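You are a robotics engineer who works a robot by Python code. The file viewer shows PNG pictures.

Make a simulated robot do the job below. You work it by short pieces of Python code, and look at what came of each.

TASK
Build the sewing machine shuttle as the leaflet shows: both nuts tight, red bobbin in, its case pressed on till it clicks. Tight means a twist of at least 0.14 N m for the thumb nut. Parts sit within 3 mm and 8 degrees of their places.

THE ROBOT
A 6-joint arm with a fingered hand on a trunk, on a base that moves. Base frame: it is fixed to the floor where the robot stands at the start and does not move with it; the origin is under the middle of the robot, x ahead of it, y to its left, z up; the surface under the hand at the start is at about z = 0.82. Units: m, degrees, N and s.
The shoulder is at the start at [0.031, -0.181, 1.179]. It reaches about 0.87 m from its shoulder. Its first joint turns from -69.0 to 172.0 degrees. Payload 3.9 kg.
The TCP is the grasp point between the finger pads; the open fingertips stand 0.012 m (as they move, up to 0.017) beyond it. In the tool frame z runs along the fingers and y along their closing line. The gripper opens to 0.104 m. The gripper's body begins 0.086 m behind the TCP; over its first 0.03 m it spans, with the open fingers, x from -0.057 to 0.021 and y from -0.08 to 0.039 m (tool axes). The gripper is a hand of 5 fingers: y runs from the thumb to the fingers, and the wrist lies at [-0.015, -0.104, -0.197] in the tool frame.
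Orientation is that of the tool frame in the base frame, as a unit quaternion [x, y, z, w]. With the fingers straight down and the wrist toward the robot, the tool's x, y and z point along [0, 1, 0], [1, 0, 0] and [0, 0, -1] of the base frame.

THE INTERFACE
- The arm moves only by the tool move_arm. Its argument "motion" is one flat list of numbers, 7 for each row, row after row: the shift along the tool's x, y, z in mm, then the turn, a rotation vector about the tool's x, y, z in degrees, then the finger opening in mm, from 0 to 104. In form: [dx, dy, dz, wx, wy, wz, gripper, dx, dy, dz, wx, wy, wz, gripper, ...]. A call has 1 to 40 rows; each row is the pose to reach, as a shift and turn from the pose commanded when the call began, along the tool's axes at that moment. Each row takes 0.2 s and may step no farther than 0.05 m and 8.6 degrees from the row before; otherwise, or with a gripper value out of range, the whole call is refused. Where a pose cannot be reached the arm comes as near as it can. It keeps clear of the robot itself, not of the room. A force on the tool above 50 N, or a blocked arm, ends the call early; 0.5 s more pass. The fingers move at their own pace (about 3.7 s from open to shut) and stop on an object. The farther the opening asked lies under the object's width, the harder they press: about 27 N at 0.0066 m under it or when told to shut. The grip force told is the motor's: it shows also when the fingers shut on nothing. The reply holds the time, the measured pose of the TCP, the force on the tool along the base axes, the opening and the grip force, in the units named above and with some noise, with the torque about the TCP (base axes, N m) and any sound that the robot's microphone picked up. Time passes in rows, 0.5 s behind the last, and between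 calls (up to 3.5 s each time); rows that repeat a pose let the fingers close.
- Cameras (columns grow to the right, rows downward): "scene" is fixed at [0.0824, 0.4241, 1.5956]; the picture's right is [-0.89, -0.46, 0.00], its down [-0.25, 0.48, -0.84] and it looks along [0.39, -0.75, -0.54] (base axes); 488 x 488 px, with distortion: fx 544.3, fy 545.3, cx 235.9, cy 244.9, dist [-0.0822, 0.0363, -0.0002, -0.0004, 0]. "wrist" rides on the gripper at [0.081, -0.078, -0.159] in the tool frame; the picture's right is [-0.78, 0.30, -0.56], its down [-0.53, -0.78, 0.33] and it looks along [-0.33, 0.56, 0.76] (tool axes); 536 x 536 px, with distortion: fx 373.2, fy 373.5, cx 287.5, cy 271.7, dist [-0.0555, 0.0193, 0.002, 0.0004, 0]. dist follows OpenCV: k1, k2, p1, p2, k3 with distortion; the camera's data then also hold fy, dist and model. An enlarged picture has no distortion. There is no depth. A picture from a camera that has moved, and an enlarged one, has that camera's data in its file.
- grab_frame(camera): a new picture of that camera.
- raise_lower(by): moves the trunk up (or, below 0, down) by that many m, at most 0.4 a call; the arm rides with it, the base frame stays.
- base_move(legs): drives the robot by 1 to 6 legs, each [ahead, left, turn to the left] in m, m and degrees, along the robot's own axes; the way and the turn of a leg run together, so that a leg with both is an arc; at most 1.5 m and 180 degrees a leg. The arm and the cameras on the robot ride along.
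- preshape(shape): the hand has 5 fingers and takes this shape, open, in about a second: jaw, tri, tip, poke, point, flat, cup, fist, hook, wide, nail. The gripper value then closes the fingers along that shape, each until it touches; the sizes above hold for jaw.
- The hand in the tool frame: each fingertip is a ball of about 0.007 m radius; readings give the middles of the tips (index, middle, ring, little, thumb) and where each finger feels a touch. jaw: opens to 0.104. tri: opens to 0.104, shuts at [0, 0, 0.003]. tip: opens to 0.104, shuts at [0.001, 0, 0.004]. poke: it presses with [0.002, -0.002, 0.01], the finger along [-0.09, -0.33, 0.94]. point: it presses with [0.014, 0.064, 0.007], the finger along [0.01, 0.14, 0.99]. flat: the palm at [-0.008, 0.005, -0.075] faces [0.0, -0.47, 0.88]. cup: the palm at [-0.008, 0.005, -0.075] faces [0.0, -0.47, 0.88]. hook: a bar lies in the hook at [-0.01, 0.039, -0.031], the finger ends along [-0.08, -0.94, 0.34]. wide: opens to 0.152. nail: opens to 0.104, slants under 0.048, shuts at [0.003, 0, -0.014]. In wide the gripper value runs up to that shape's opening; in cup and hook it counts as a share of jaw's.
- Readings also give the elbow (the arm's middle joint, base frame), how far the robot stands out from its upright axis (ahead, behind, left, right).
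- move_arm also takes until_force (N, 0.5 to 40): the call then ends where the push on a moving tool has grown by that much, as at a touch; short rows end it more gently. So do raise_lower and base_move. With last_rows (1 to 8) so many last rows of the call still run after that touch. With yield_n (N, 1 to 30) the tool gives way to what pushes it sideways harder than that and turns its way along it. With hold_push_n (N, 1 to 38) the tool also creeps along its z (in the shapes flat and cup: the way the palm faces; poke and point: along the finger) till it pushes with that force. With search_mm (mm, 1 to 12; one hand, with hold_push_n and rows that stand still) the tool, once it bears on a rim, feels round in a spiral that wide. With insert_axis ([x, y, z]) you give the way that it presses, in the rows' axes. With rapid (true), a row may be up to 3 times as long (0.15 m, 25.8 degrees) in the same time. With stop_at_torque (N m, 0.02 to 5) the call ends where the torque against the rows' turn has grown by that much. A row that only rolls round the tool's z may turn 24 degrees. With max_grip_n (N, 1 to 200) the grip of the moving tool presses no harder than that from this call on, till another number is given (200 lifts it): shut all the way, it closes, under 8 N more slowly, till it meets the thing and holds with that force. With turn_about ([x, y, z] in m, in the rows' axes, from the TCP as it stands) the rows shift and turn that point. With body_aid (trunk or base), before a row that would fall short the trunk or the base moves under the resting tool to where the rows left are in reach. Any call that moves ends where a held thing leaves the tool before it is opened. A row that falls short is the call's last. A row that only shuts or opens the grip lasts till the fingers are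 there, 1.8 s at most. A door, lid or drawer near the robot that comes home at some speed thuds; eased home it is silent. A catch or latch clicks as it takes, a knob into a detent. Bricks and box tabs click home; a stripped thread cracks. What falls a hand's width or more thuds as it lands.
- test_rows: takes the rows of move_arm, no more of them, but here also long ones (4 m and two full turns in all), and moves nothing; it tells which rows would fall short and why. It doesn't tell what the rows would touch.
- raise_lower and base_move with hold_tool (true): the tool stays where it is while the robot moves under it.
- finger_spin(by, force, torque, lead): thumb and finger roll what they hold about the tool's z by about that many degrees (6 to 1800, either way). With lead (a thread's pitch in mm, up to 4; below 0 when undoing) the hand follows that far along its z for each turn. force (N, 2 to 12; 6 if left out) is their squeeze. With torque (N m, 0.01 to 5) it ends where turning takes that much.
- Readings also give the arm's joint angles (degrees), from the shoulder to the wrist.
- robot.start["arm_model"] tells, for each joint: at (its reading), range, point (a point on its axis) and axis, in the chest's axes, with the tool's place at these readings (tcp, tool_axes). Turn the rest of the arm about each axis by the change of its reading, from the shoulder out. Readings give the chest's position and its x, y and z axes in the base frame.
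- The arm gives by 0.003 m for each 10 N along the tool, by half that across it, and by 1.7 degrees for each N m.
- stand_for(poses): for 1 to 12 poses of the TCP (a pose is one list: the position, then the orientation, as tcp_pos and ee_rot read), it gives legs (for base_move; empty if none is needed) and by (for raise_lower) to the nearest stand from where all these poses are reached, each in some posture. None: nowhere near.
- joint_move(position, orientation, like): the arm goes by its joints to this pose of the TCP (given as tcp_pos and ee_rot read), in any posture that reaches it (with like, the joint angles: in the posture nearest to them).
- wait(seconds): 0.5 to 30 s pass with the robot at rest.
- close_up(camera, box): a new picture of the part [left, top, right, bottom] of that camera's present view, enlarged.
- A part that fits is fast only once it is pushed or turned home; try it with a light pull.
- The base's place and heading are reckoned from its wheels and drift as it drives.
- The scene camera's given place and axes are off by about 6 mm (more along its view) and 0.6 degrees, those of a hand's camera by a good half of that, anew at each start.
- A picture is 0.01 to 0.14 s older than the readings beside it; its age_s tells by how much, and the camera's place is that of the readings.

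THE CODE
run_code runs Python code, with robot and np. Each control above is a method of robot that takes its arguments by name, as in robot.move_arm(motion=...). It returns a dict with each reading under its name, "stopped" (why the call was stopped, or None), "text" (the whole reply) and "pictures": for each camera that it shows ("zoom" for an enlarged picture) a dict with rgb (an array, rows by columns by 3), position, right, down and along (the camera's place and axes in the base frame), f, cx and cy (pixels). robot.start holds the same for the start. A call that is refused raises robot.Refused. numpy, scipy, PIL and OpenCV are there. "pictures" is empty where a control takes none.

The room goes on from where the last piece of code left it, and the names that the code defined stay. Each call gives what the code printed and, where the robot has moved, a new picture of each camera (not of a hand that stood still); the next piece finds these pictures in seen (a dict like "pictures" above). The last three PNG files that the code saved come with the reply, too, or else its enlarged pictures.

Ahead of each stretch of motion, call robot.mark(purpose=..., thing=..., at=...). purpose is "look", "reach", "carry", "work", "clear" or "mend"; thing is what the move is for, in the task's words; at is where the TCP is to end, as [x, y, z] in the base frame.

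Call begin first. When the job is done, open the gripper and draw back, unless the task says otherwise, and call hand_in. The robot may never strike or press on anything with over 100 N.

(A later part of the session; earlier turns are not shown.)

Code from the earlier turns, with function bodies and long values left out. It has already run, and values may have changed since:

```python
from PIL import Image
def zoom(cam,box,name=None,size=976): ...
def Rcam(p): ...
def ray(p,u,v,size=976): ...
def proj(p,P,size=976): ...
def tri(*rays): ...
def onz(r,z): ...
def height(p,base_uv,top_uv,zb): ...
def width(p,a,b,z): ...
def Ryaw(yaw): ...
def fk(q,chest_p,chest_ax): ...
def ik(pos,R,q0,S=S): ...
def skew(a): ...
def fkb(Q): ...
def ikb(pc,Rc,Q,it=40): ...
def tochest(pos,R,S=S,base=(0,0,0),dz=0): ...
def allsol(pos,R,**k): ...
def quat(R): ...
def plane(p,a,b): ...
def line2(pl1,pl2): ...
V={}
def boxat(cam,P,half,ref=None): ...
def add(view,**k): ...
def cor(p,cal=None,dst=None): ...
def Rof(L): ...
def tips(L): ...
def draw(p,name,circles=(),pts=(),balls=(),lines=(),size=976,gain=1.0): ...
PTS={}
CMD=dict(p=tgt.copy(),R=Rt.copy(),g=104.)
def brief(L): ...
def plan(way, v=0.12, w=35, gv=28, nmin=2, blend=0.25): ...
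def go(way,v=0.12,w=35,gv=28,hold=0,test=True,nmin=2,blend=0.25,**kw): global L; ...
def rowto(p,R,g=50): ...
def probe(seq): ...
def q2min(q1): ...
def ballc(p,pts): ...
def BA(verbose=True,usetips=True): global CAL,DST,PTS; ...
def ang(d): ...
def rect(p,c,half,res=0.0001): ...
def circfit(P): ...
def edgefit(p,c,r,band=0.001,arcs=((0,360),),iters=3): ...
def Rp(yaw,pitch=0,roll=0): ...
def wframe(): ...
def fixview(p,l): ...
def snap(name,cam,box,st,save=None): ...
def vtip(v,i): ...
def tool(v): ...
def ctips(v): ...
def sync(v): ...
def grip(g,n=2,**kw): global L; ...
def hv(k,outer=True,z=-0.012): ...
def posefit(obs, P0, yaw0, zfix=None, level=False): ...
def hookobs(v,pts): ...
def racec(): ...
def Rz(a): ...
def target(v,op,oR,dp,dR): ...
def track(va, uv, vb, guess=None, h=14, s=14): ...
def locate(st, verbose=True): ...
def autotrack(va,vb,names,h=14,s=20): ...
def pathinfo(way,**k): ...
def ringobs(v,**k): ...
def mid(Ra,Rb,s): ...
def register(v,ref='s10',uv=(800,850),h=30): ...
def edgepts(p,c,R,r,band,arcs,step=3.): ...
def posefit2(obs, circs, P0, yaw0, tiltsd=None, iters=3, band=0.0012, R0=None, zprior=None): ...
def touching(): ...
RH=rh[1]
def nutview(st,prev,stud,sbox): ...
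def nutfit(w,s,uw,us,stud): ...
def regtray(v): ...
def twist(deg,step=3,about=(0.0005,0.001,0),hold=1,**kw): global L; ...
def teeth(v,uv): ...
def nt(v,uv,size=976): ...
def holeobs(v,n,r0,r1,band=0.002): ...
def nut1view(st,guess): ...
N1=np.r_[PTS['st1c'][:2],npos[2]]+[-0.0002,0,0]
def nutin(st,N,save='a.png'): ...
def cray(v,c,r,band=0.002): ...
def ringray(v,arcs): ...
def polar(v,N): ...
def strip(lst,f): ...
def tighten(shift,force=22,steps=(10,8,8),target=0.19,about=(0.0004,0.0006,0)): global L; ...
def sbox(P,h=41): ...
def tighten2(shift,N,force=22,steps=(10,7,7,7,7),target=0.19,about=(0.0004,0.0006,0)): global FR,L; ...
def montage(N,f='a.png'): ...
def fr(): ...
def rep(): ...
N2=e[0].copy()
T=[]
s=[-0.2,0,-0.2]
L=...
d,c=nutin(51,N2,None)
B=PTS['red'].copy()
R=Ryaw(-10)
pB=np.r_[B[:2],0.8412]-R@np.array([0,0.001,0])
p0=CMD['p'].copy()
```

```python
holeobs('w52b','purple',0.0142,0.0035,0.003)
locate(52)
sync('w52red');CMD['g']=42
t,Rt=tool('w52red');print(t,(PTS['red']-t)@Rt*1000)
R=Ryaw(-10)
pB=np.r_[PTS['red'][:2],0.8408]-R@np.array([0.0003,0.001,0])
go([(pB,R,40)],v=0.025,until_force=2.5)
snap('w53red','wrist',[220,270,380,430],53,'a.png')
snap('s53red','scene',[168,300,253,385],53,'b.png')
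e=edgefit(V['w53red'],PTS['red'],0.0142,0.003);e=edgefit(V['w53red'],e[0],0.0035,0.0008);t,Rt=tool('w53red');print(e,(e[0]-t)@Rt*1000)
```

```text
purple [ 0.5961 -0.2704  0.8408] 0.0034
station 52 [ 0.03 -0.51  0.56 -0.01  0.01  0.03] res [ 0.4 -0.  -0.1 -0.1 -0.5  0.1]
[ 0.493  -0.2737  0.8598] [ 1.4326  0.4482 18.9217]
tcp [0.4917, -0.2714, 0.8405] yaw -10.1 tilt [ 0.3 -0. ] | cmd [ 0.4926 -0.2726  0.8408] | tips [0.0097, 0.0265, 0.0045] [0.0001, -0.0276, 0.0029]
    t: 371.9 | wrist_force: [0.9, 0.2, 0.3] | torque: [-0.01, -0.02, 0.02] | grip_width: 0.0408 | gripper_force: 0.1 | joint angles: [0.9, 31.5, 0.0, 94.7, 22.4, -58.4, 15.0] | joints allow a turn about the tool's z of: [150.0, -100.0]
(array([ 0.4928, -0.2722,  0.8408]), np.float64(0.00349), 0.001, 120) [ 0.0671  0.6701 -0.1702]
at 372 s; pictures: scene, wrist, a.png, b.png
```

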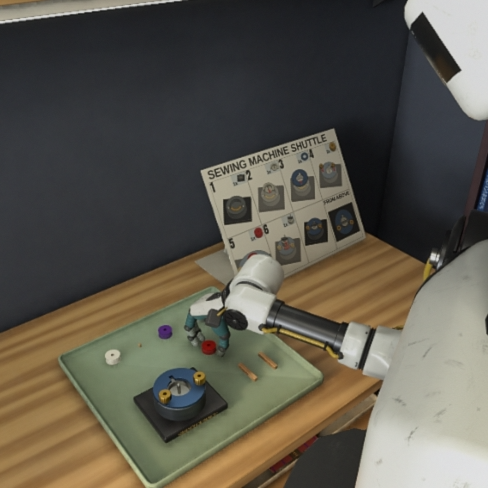

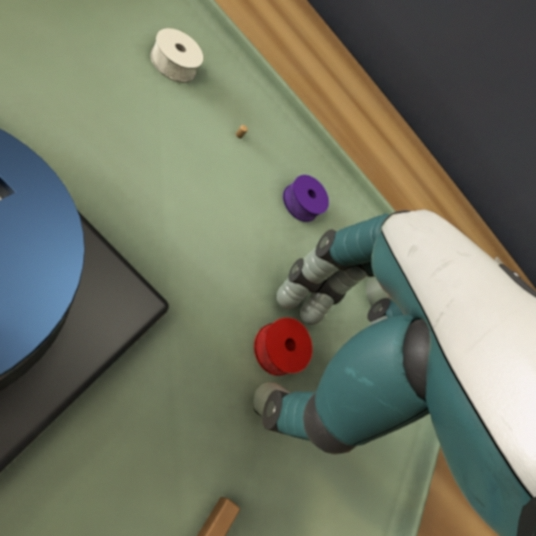

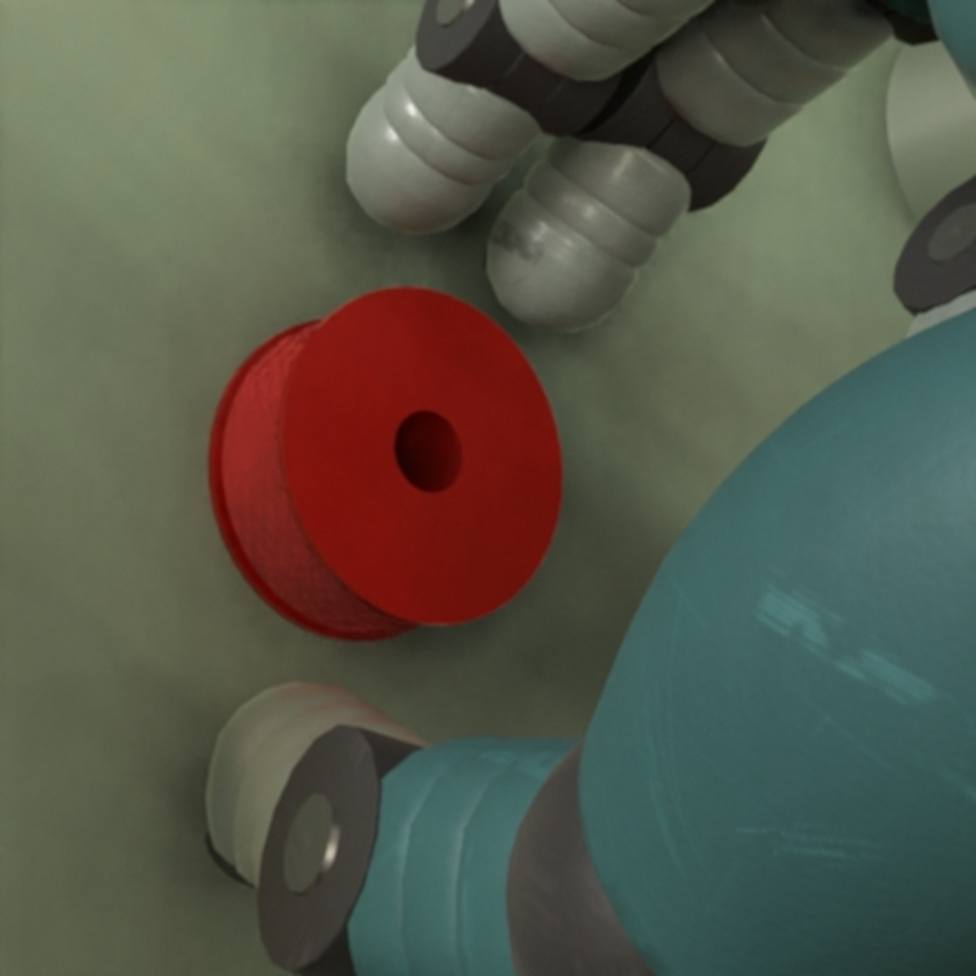

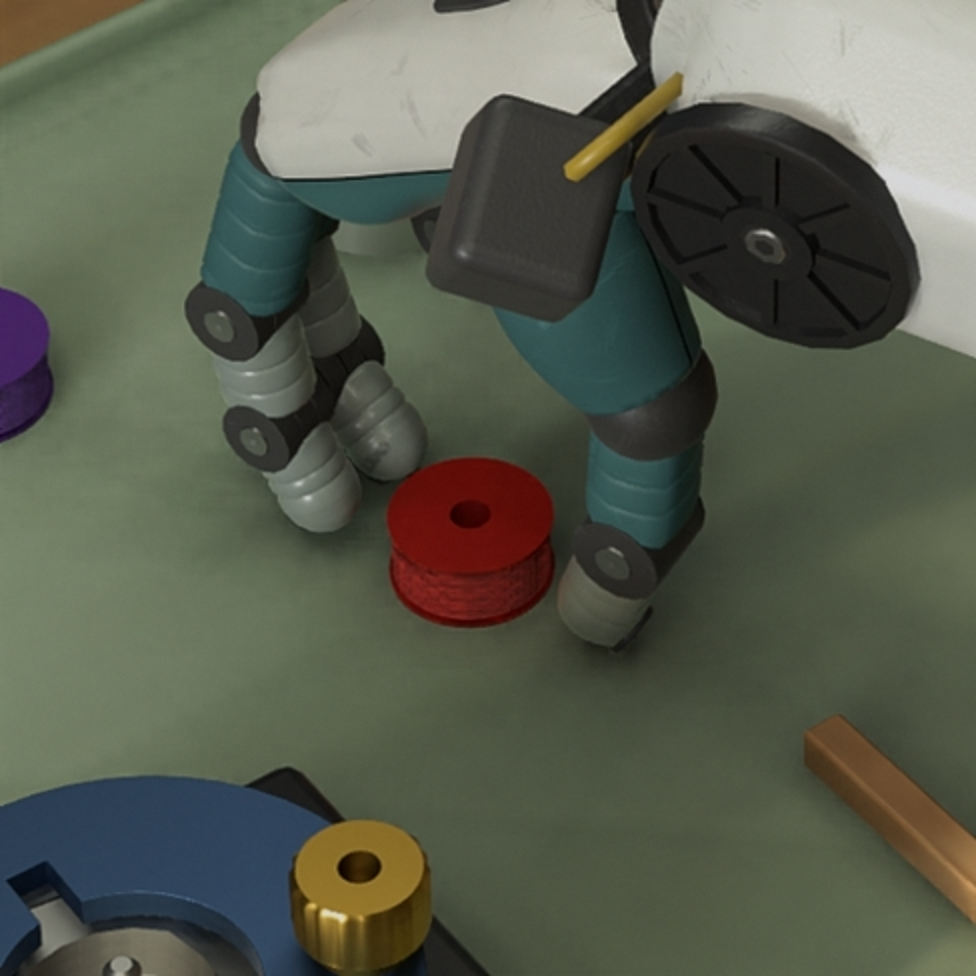

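```python
sync('w53red')
L=robot.move_arm(motion=[0,0,0.3,0,0,0,0]*2,max_grip_n=5);CMD['g']=0;brief(L)
def bobin(st,P,save='a.png'):
    v='w%dred'%st;snap(v,'wrist',[220,270,380,430],st,save)
    e=edgefit(V[v],P,0.0142,0.003);e1=edgefit(V[v],e[0],0.0142,0.0006);e=edgefit(V[v],e[0],0.0035,0.0008);t,Rt=tool(v);print(e1,e,(e[0]-t)@Rt*1000);return e[0]
bobin(54,PTS['red'])
snap('s54red','scene',[168,300,253,385],54,'b.png');print(L['fingertips'])
```

```text
tcp [0.4914, -0.2715, 0.84] yaw -10.1 tilt [ 0.3 -0. ] | cmd [ 0.4922 -0.2722  0.8406] | tips [0.0092, 0.0178, 0.004] [-0.0008, -0.0202, 0.003]
    t: 373.6 | wrist_force: [0.5, -0.7, 0.3] | torque: [0.01, 0.0, 0.01] | grip_width: 0.0217 | gripper_force: 3.5 | touch: [[0.0067, 0.0134, 0.0035], [-0.0067, 0.0123, 0.0037], -, -, [-0.0003, -0.0135, 0.0031]] | joint angles: [0.9, 31.4, 0.0, 94.7, 22.3, -58.3, 14.9] | joints allow a turn about the tool's z of: [150.0, -100.0]
(array([ 0.4921, -0.2713,  0.8408]), np.float64(0.01458), 0.094, 120) (array([ 0.4922, -0.2717,  0.8408]), np.float64(0.0035), 0.001, 120) [ 0.6626  0.226  -0.6295]
[[0.0092, 0.0178, 0.004], [-0.0086, 0.0167, 0.0042], [-0.025, -0.0073, -0.0601], [-0.0362, -0.0077, -0.0656], [-0.0008, -0.0202, 0.003]]
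at 374 s; pictures: scene, wrist, a.png, b.png
```

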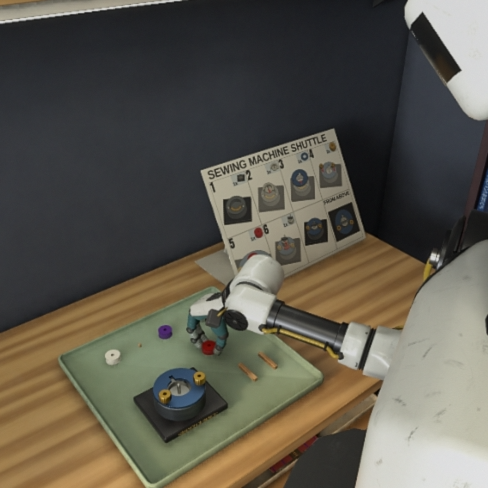

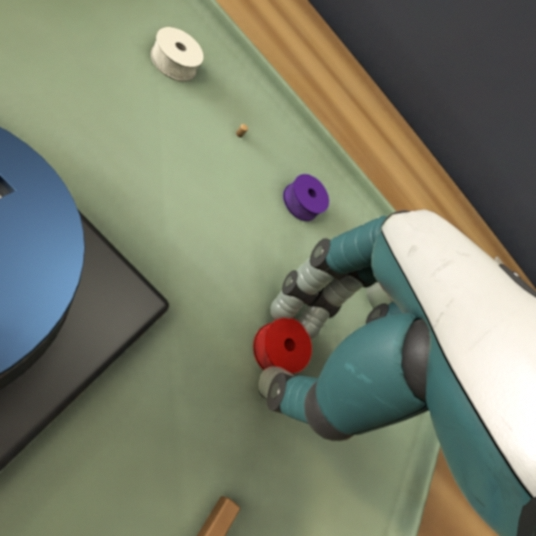

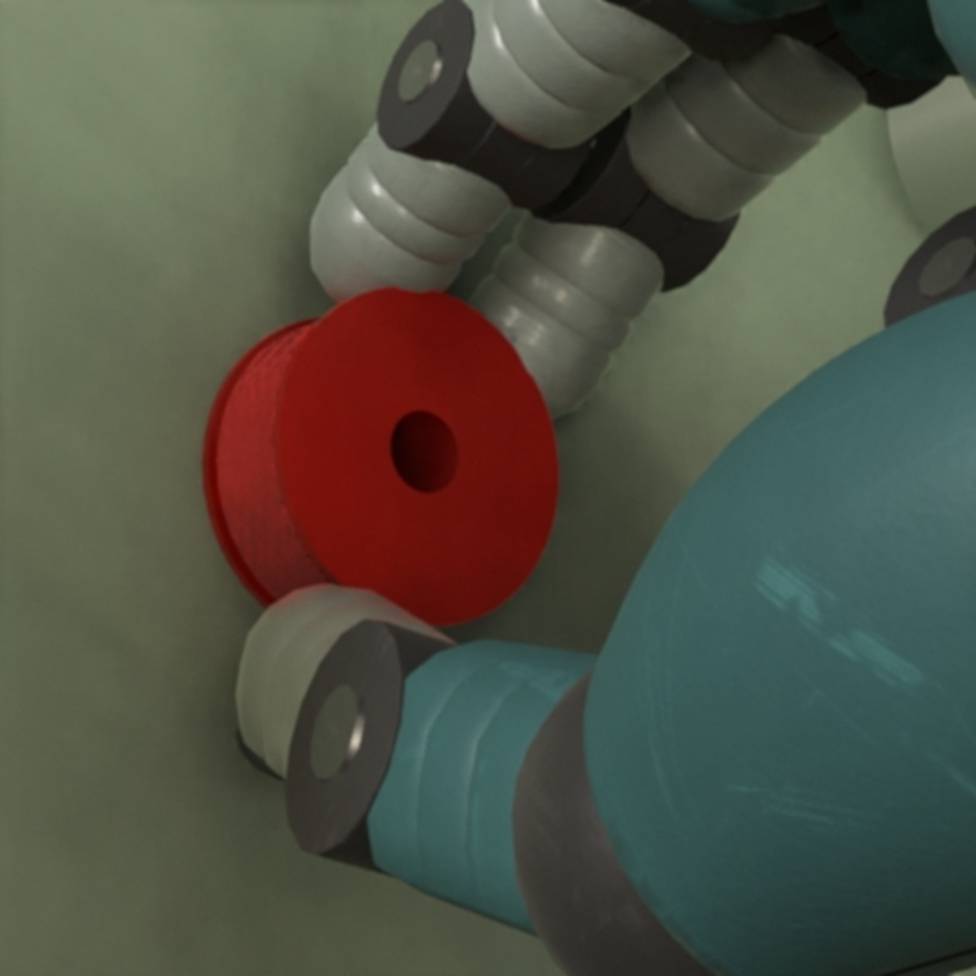

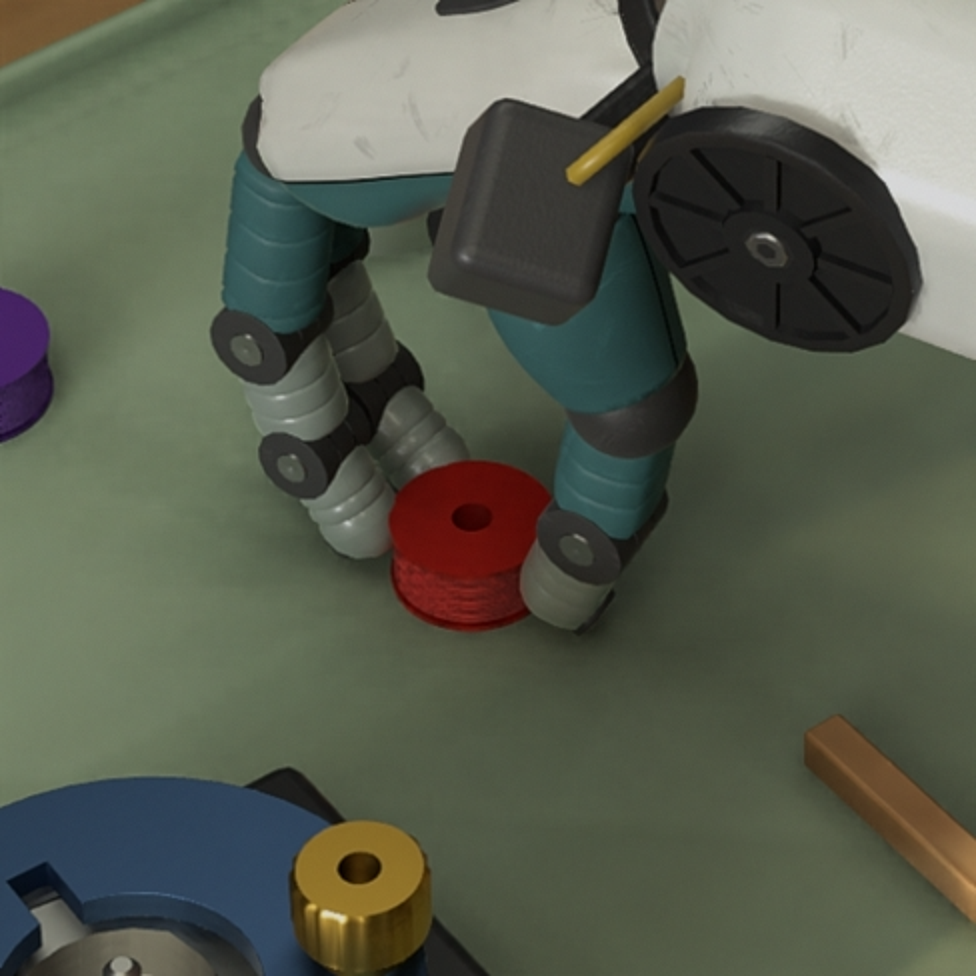

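```python
regtray('s51');regtray('s50')
pw=onz(ray(cor(V['w51race']),602,433),0.8815);ps=onz(ray(cor(V['s50']),502,446),0.8815)
print(pw,ps,tri(ray(cor(V['w51race']),602,433),ray(cor(V['s50']),502,446)))
PIN=(pw+ps)/2
sync('w54red');CMD['g']=0
R=Ryaw(-10)
pT=np.r_[PIN[:2],0.8985]-R@np.array([0.0005,0.0003,0])
robot.mark(purpose='carry',thing='red bobbin',at=[round(pT[0],4),round(pT[1],4),0.888])
p0=CMD['p'].copy()
go([(p0+[0,0,0.013],None,0,0.025),(p0+[-0.004,0.025,0.062],R,0,0.1),(pT+[0.012,-0.075,0.017],R,0,0.12),(pT+[0,0,0.016],R,0,0.1),(pT,R,0,0.04)],max_grip_n=5)
t=np.array(L['tcp_pos'])
b=bobin(55,t+[0,0,0.0006])
snap('s55','scene',[135,345,220,430],55,'b.png');regtray('s55');print(L['fingertips'])
snap('w55race','wrist',[170,255,350,435],55,'c.png')
```

```text
[ 0.469  -0.1252  0.8815] [ 0.4694 -0.1253  0.8815] (array([ 0.4691, -0.1252,  0.8816]), [np.float64(0.17), np.float64(0.17)])
tcp [0.4671, -0.1261, 0.8999] yaw -9.8 tilt [-0.   0.4] | cmd [ 0.4688 -0.1257  0.8985] | tips [0.0092, 0.0178, 0.004] [-0.0008, -0.0202, 0.003]
    t: 376.9 | wrist_force: [0.2, -0.3, -0.1] | torque: [-0.03, -0.04, 0.02] | grip_width: 0.0216 | gripper_force: 3.8 | touch: [[0.007, 0.0133, 0.0042], [-0.0063, 0.0133, 0.0031], -, -, [-0.0015, -0.0144, 0.0027]] | joint angles: [0.5, 8.1, 0.0, 115.7, 0.7, -79.6, 12.8] | joints allow a turn about the tool's z of: [30.0, -110.0]
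(array([ 0.4678, -0.1248,  0.9005]), np.float64(0.01423), 0.119, 120) (array([ 0.468 , -0.1252,  0.9005]), np.float64(0.00344), 0.073, 119) [ 0.6647  0.0182 -0.8306]
[[0.0092, 0.0178, 0.004], [-0.0086, 0.0167, 0.0042], [-0.025, -0.0055, -0.0597], [-0.0362, -0.007, -0.0671], [-0.0008, -0.0202, 0.003]]
at 377 s; pictures: scene, wrist, a.png, b.png, c.png
```

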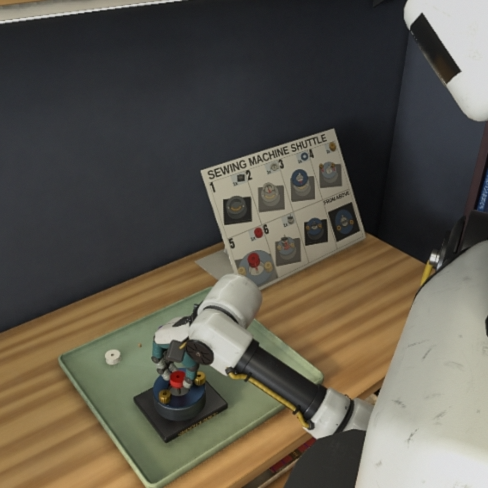

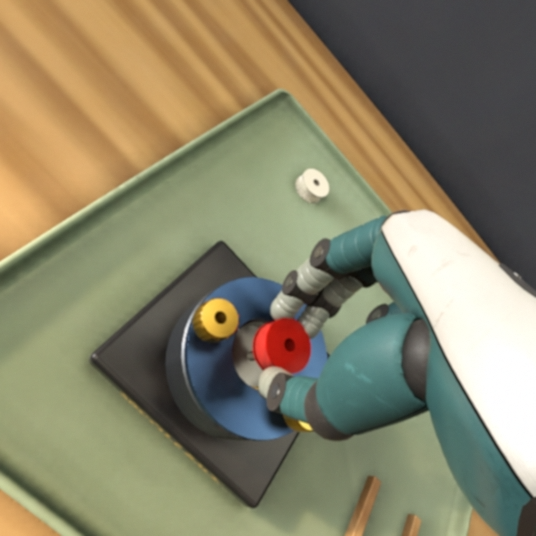

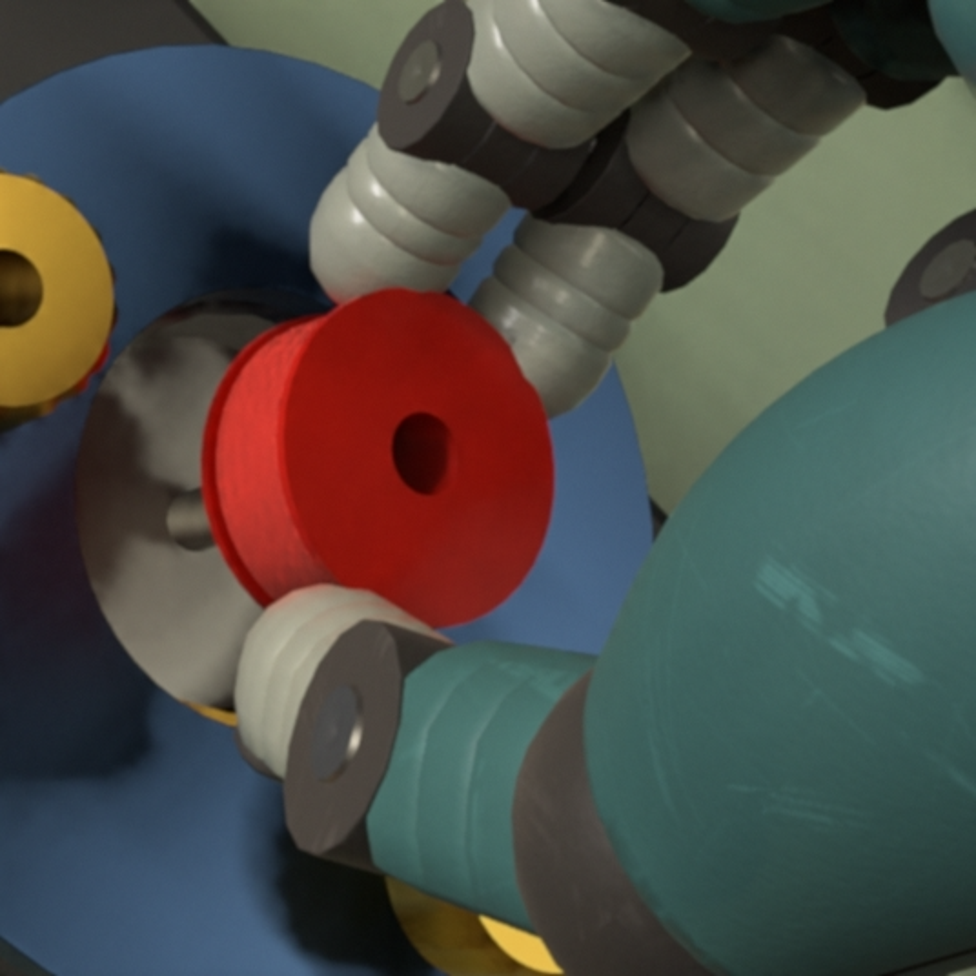

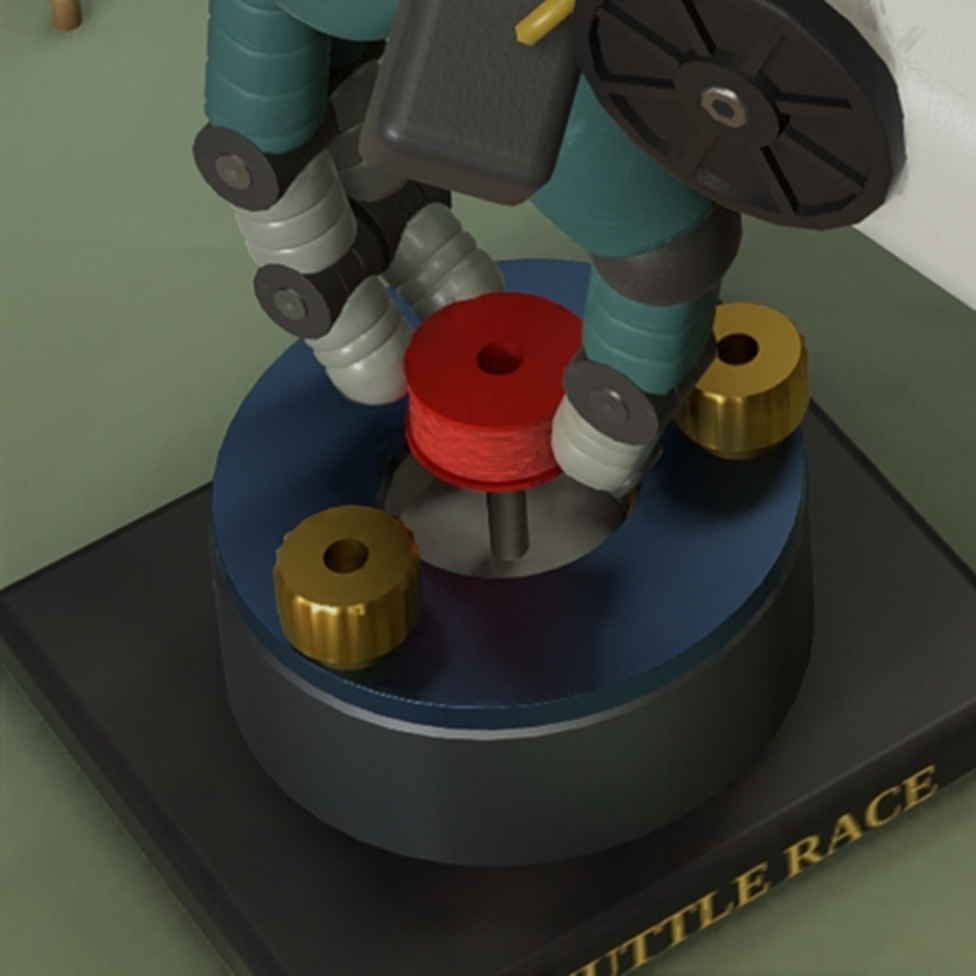

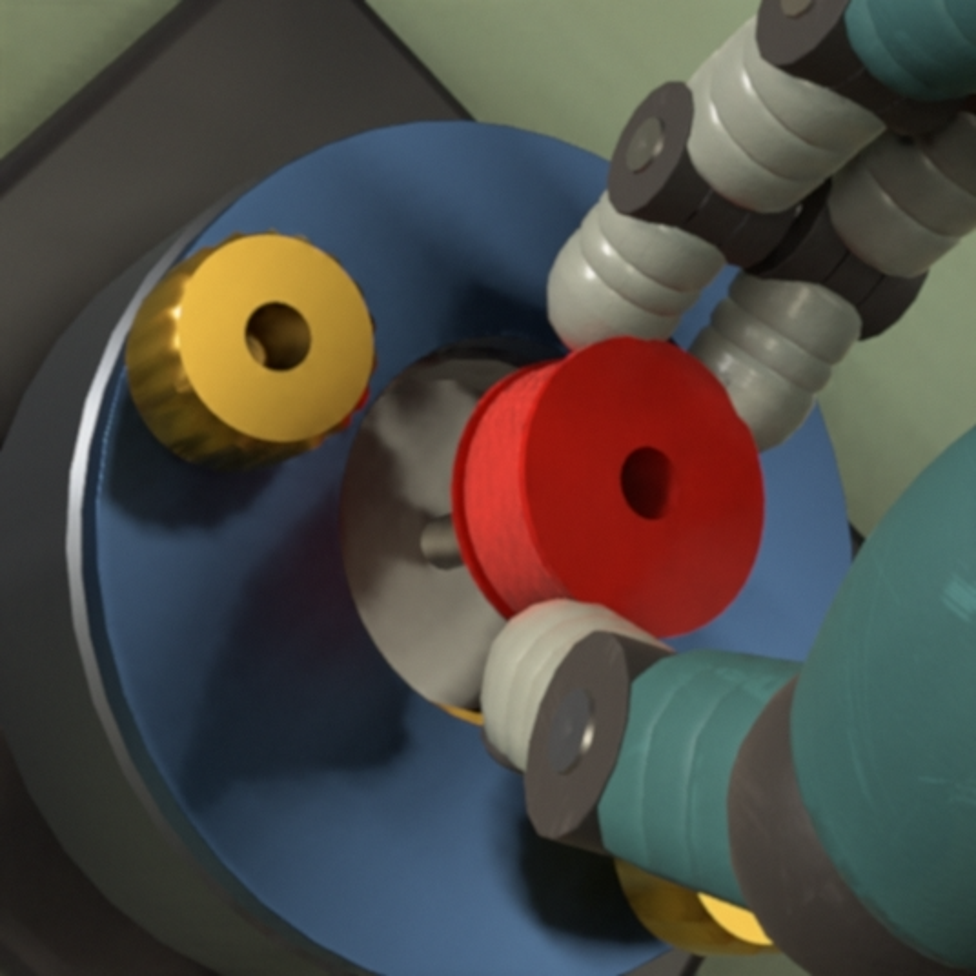

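```python
def hole_uv(v,P,r0,r1,band=0.002):
    c,*_=edgefit(V[v],P,r0,band);c,*_=edgefit(V[v],c,r1,0.0009);return proj(cor(V[v]),c)[0]
for n,P in (('N1h',N1),('N2h',np.array([0.4424,-0.1513,0.8912]))):
    a=hole_uv('s50',P,RH,RH,0.0015);b_=hole_uv('w51race',P,RH,RH,0.0015)
    X,e=tri(ray(cor(V['s50']),*a),ray(cor(V['w51race']),*b_));PTS[n]=X;print(n,X,e,a,b_)
for v in ('s50','w51race','w55race'):
    print(v,'inner',edgefit(V[v],np.array([0.469,-0.1255,0.875]),0.0205,0.0012,arcs=((60,190),)),'outer',edgefit(V[v],np.array([0.469,-0.1255,0.875]),0.0465,0.0015,arcs=((-10,50),(110,190))))
uv=hole_uv('w55race',PTS['N1h'],RH,RH,0.0015);print(uv,onz(ray(cor(V['w55race']),*uv),PTS['N1h'][2]))
add('w55race',N1h=uv)
snap('w55w','wrist',[265,140,355,230],55,None);holeobs('w55w','white',0.0142,0.0035,0.003)
locate(55)
circs=[('w55red',0,0.0035,((0,360),)),('w55red',0,0.0145,((-150,-60),(30,150))),('s55',0,0.0035,((0,360),)),('s55',0,0.0145,((-110,170),)),('w55red',-0.0126,0.0145,((60,140),)),('s55',-0.0126,0.0145,((50,150),))]
bp,bR,_=posefit2([],circs,b,0,band=0.001)
print('bottom',bp+bR@[0,0,-0.0126],'PIN',PIN,'tool',tool('w55red')[0])
```

```text
N1h [ 0.473  -0.0891  0.8912] [np.float64(0.13), np.float64(0.13)] [345.5244 555.1642] [315.7778 218.5236]
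N2h [ 0.4417 -0.1502  0.8926] [np.float64(0.26), np.float64(0.26)] [736.5225 348.0017] [830.1647 746.2544]
s50 inner (array([ 0.469 , -0.1261,  0.875 ]), np.float64(0.02061), 0.059, 42) outer (array([ 0.4691, -0.1259,  0.875 ]), np.float64(0.04524), 0.083, 42)
w51race inner (array([ 0.4685, -0.1258,  0.875 ]), np.float64(0.02051), 0.009, 44) outer (array([ 0.4686, -0.1259,  0.875 ]), np.float64(0.04545), 0.052, 47)
w55race inner (array([ 0.468 , -0.1253,  0.875 ]), np.float64(0.02074), 0.055, 44) outer (array([ 0.468 , -0.1252,  0.875 ]), np.float64(0.04541), 0.071, 41)
[277.7589 336.1076] [ 0.4723 -0.0884  0.8912]
white [ 0.6464 -0.1619  0.8408] 0.0035
station 55 [ 0.64 -0.77  0.14  0.01  0.01  0.07] res [ 0.5  0.2 -0.3 -0.2]
pos [ 0.4693 -0.1266  0.8991] tilt [ 3.3 -1. ] yaw 0.0 med 0.44 sd [ 0.08  0.11  0.16  0.19  0.31 99.98] pt res []
bottom [ 0.4696 -0.1258  0.8865] PIN [ 0.4692 -0.1253  0.8815] tool [ 0.4686 -0.1265  0.8998]
at 377 s; pictures: 455_zoom.png
```

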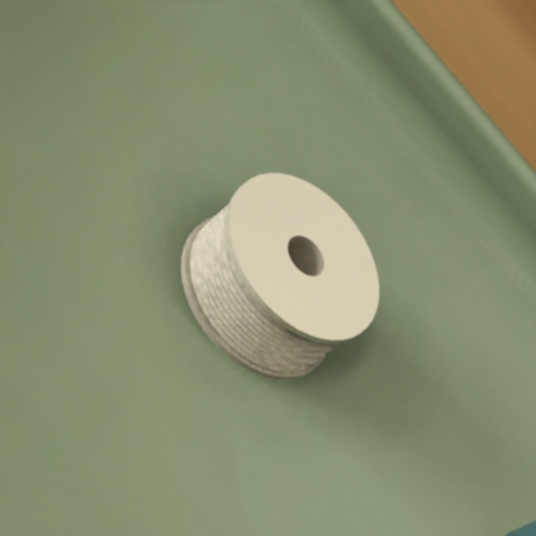

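```python
sync('w55red');CMD['g']=0
p0=CMD['p'].copy()
go([(p0+[-0.0003,0.0006,-0.003],None,0,0.015),(p0+[-0.0002,0.0007,-0.0118],None,0,0.012)],until_force=2.0)
t=np.array(L['tcp_pos'])
b=bobin(56,t-[0,0,0.0006])
snap('s56','scene',[135,345,220,430],56,'b.png');regtray('s56');print(L['fingertips'])
```

```text
STOPPED: stopped in row 7: the force on the tool changed by as much as was asked; the commanded pose now lies on the row's line, as far along as the tool got
tcp [0.4688, -0.1247, 0.8866] yaw -9.8 tilt [-0.   0.4] | cmd [ 0.4688 -0.1247  0.8866] | tips [0.0092, 0.0178, 0.004] [-0.0008, -0.0202, 0.003]
    t: 378.9 | wrist_force: [-0.5, -0.1, 0.3] | torque: [0.02, 0.02, 0.01] | grip_width: 0.0224 | gripper_force: 3.9 | touch: [[0.0073, 0.0131, 0.0038], [-0.0058, 0.0133, 0.0038], -, -, [0.0005, -0.0149, 0.0042]] | joint angles: [0.0, 7.6, 0.0, 114.1, 0.2, -77.5, 12.6] | joints allow a turn about the tool's z of: [20.0, -110.0] | stopped in row 7: the force on the tool changed by as much as was asked; the commanded pose now lies on the row's line, as far along as the tool got
(array([ 0.47  , -0.1255,  0.886 ]), np.float64(0.01465), 0.109, 120) (array([ 0.4703, -0.126 ,  0.886 ]), np.float64(0.0035), 0.04, 119) [-0.6579  1.2203  1.567 ]
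[[0.0092, 0.0178, 0.004], [-0.0086, 0.0167, 0.0042], [-0.0253, -0.0046, -0.062], [-0.0371, -0.0076, -0.0684], [-0.0008, -0.0202, 0.003]]
at 379 s; pictures: scene, wrist, a.png, b.png
```

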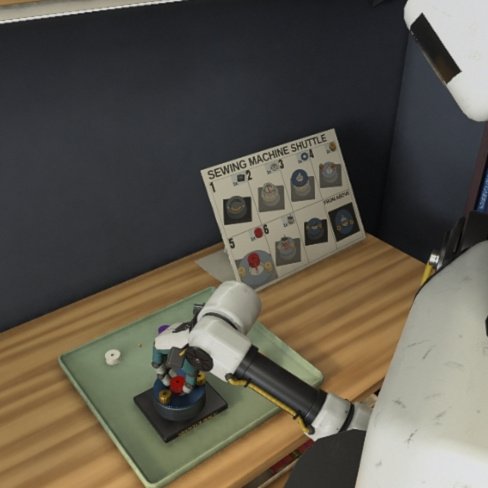

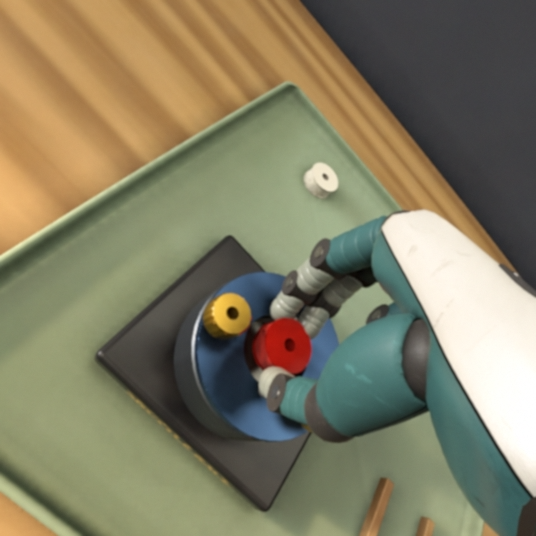

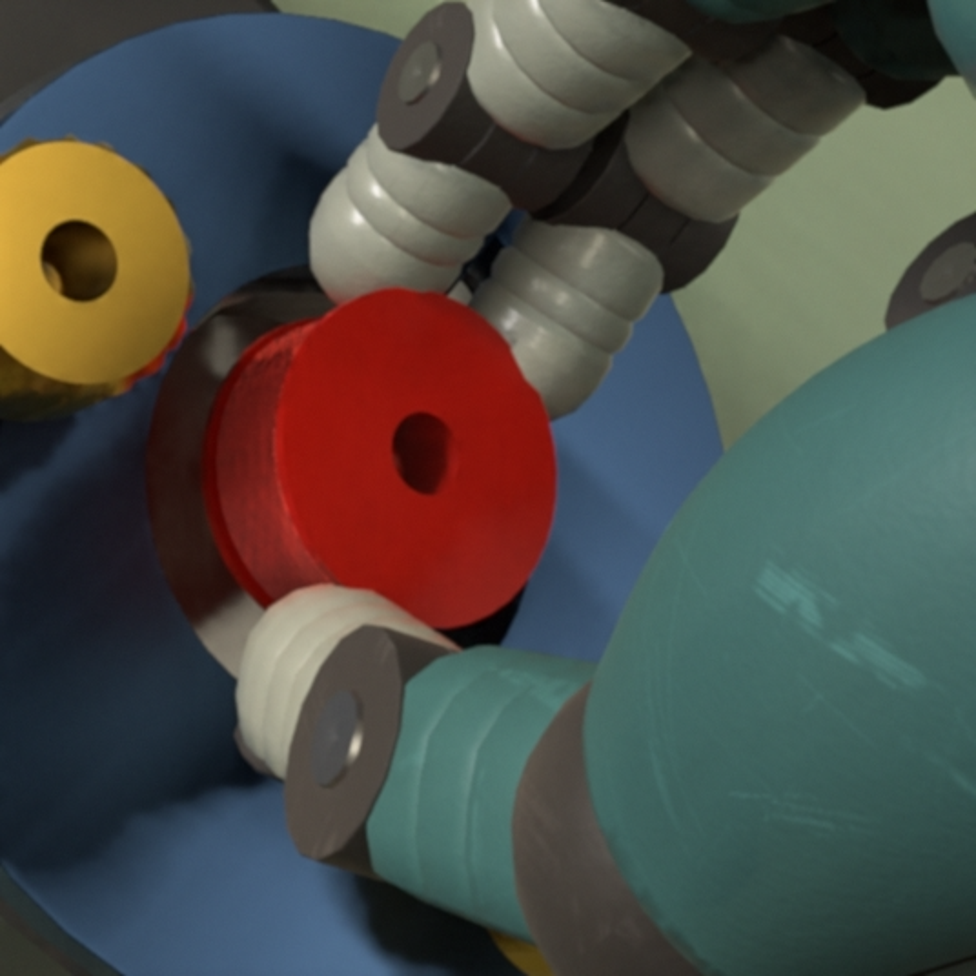

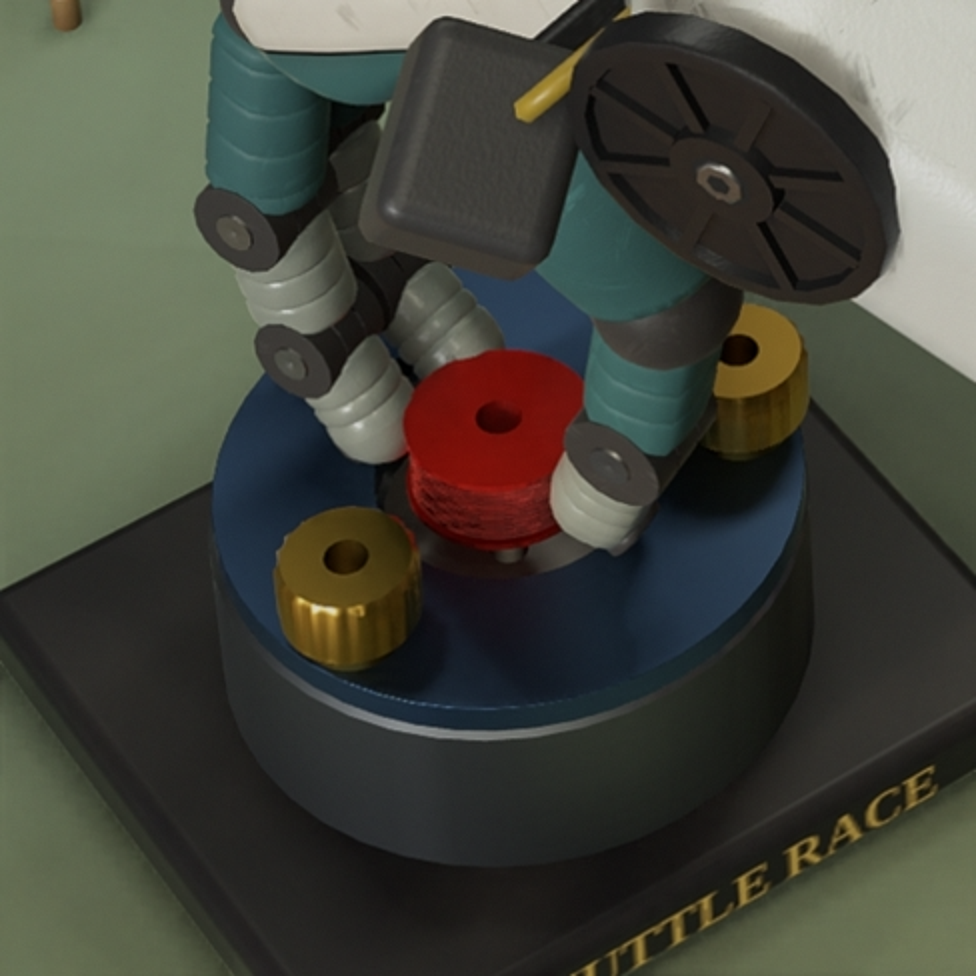

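```python
robot.mark(purpose='clear',thing='red bobbin',at=L['tcp_pos'])
L=robot.move_arm(motion=[0,0,-0.5,0,0,0,32]*2);CMD['g']=32;brief(L)
snap('w57red','wrist',[200,270,360,430],57,'a.png')
snap('s57','scene',[135,345,220,430],57,None);regtray('s57')
Image.fromarray(V['s51case']['rgb']).resize((976,976),Image.BICUBIC).save('b.png')
zoom('scene',[262,185,362,285],'c.png');
```

```text
tcp [0.4688, -0.1264, 0.8889] yaw -9.8 tilt [-0.   0.4] | cmd [ 0.4688 -0.1247  0.8866] | tips [0.0092, 0.023, 0.0038] [-0.0003, -0.0238, 0.0032]
    t: 380.4 | wrist_force: [-0.2, 0.4, 0.4] | torque: [0.0, 0.0, -0.02] | grip_width: 0.0313 | gripper_force: 0.0 | joint angles: [0.1, 7.5, 0.0, 114.1, 0.1, -77.6, 12.6] | joints allow a turn about the tool's z of: [20.0, -110.0]
at 380 s; pictures: scene, wrist, a.png, b.png, c.png
```

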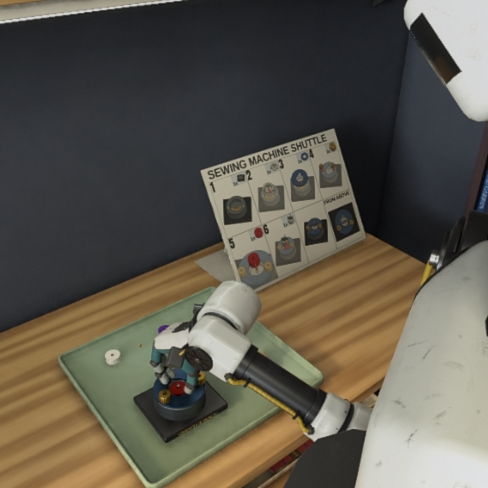

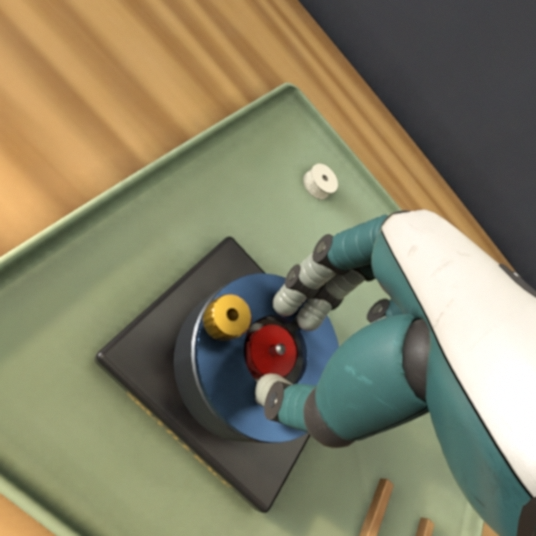

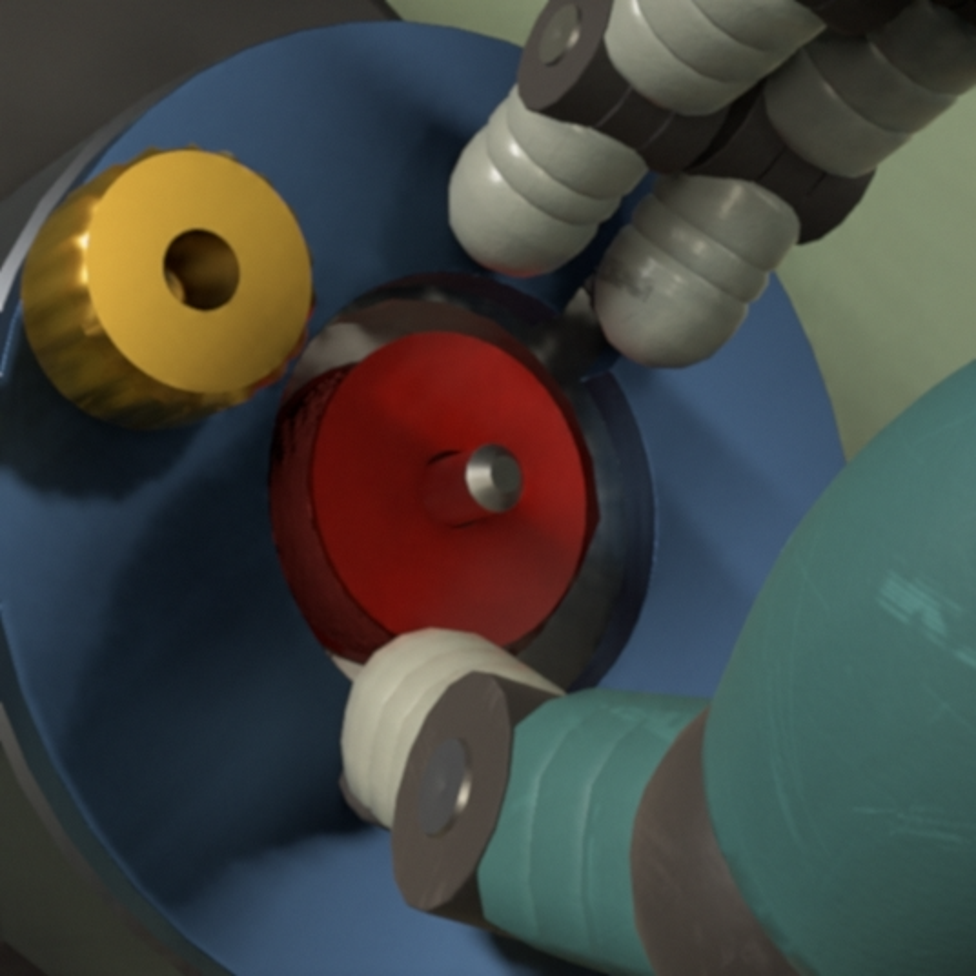

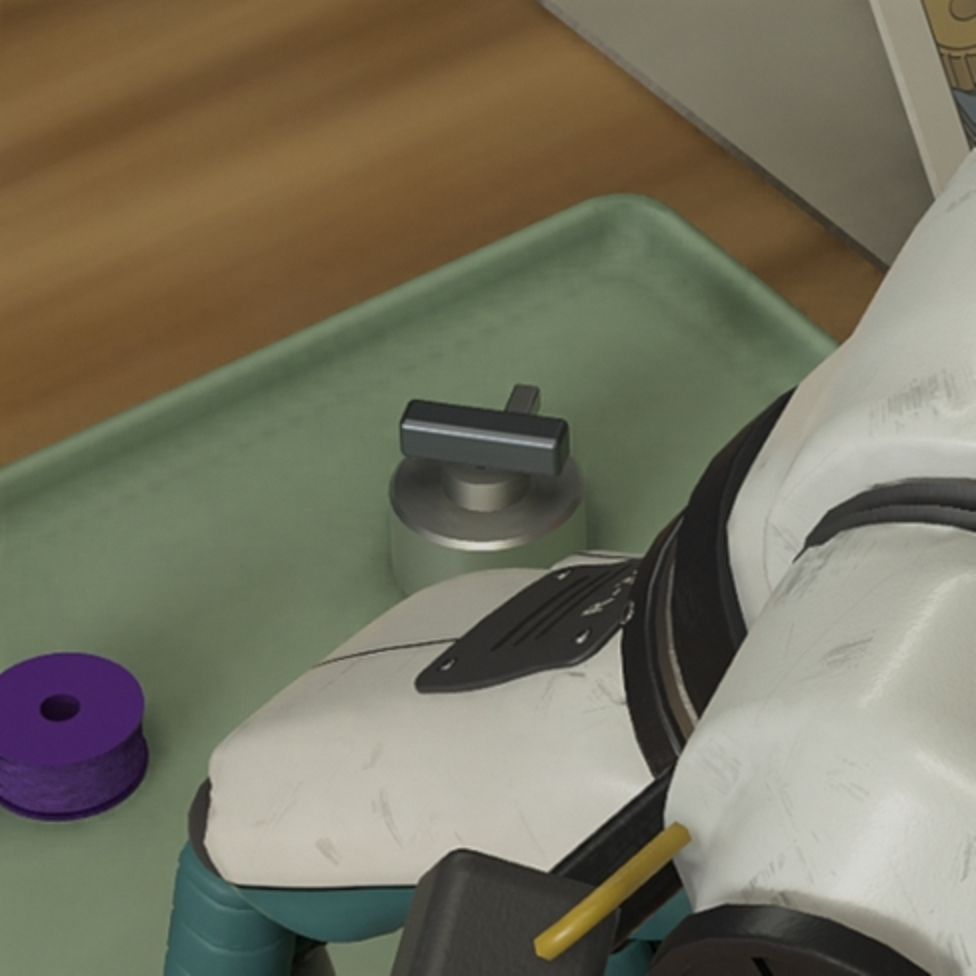

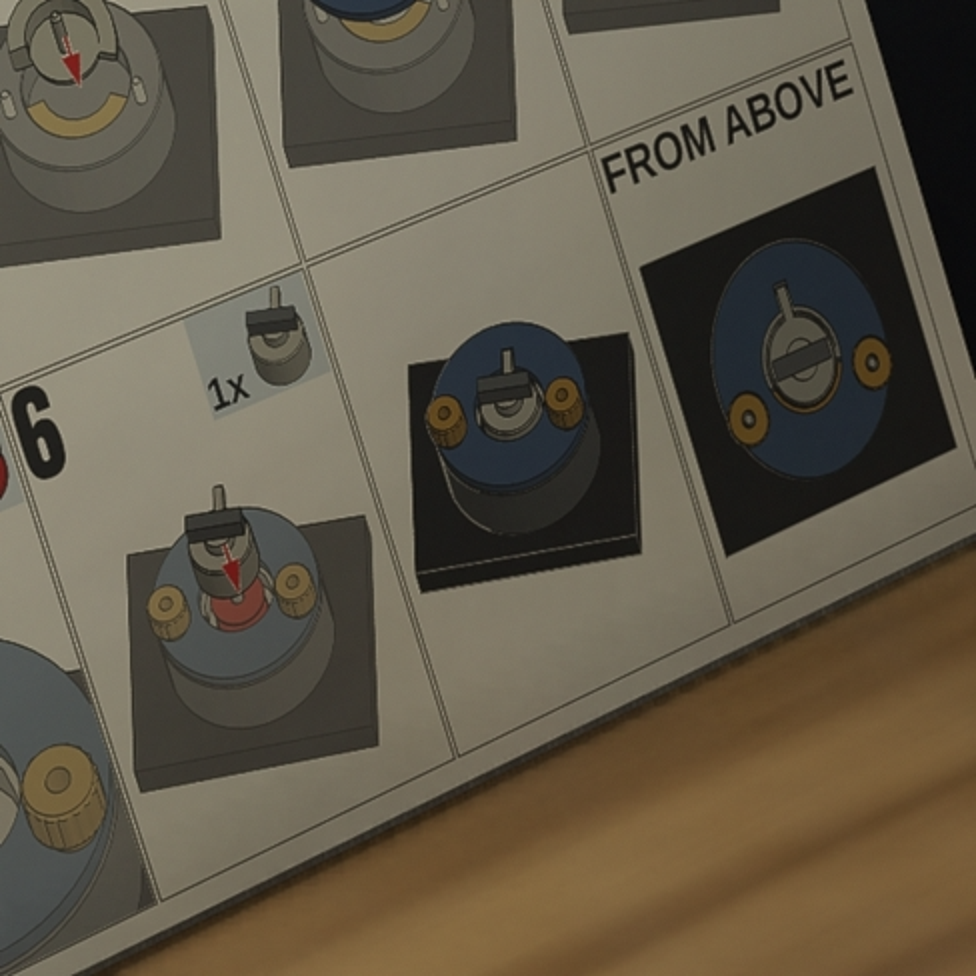

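```python
uv=hole_uv('w57red',PTS['N1h'],RH,RH,0.0015);add('w57red',N1h=uv);locate(57)
circs=[('w57red',0,0.0145,((-180,150),)),('s57',0,0.0145,((-100,150),))]
bp,bR,_=posefit2([],circs,np.array([0.4692,-0.1254,0.872]),0,band=0.001)
print([k for k in V if 'case' in k or k.startswith('z')])
ims=[np.array(Image.fromarray(V[k]['rgb']).resize((976,976),Image.BICUBIC)) for k in ('w2case','w3case')]
Image.fromarray(ims[0]).save('a.png');Image.fromarray(ims[1]).save('b.png')
regtray('s51case')
im=V['s51case']['rgb'];Image.fromarray(im[180:302,180:302]).resize((976,976),Image.BICUBIC).save('c.png')
```

```text
station 57 [-0.19  0.7  -0.34  0.01  0.    0.  ] res [-0.1  0. ]
pos [ 0.4695 -0.1251  0.873 ] tilt [-0.6  0. ] yaw -0.1 med 0.22 sd [ 0.1   0.14  0.21  0.24  0.34 99.99] pt res []
['zs1', 'zs2', 'zs3', 'zs4', 'zw0', 'zw1', 'zw2', 'zw3', 'w2case', 'w3case', 's51case']
at 380 s; pictures: a.png, b.png, c.png
```

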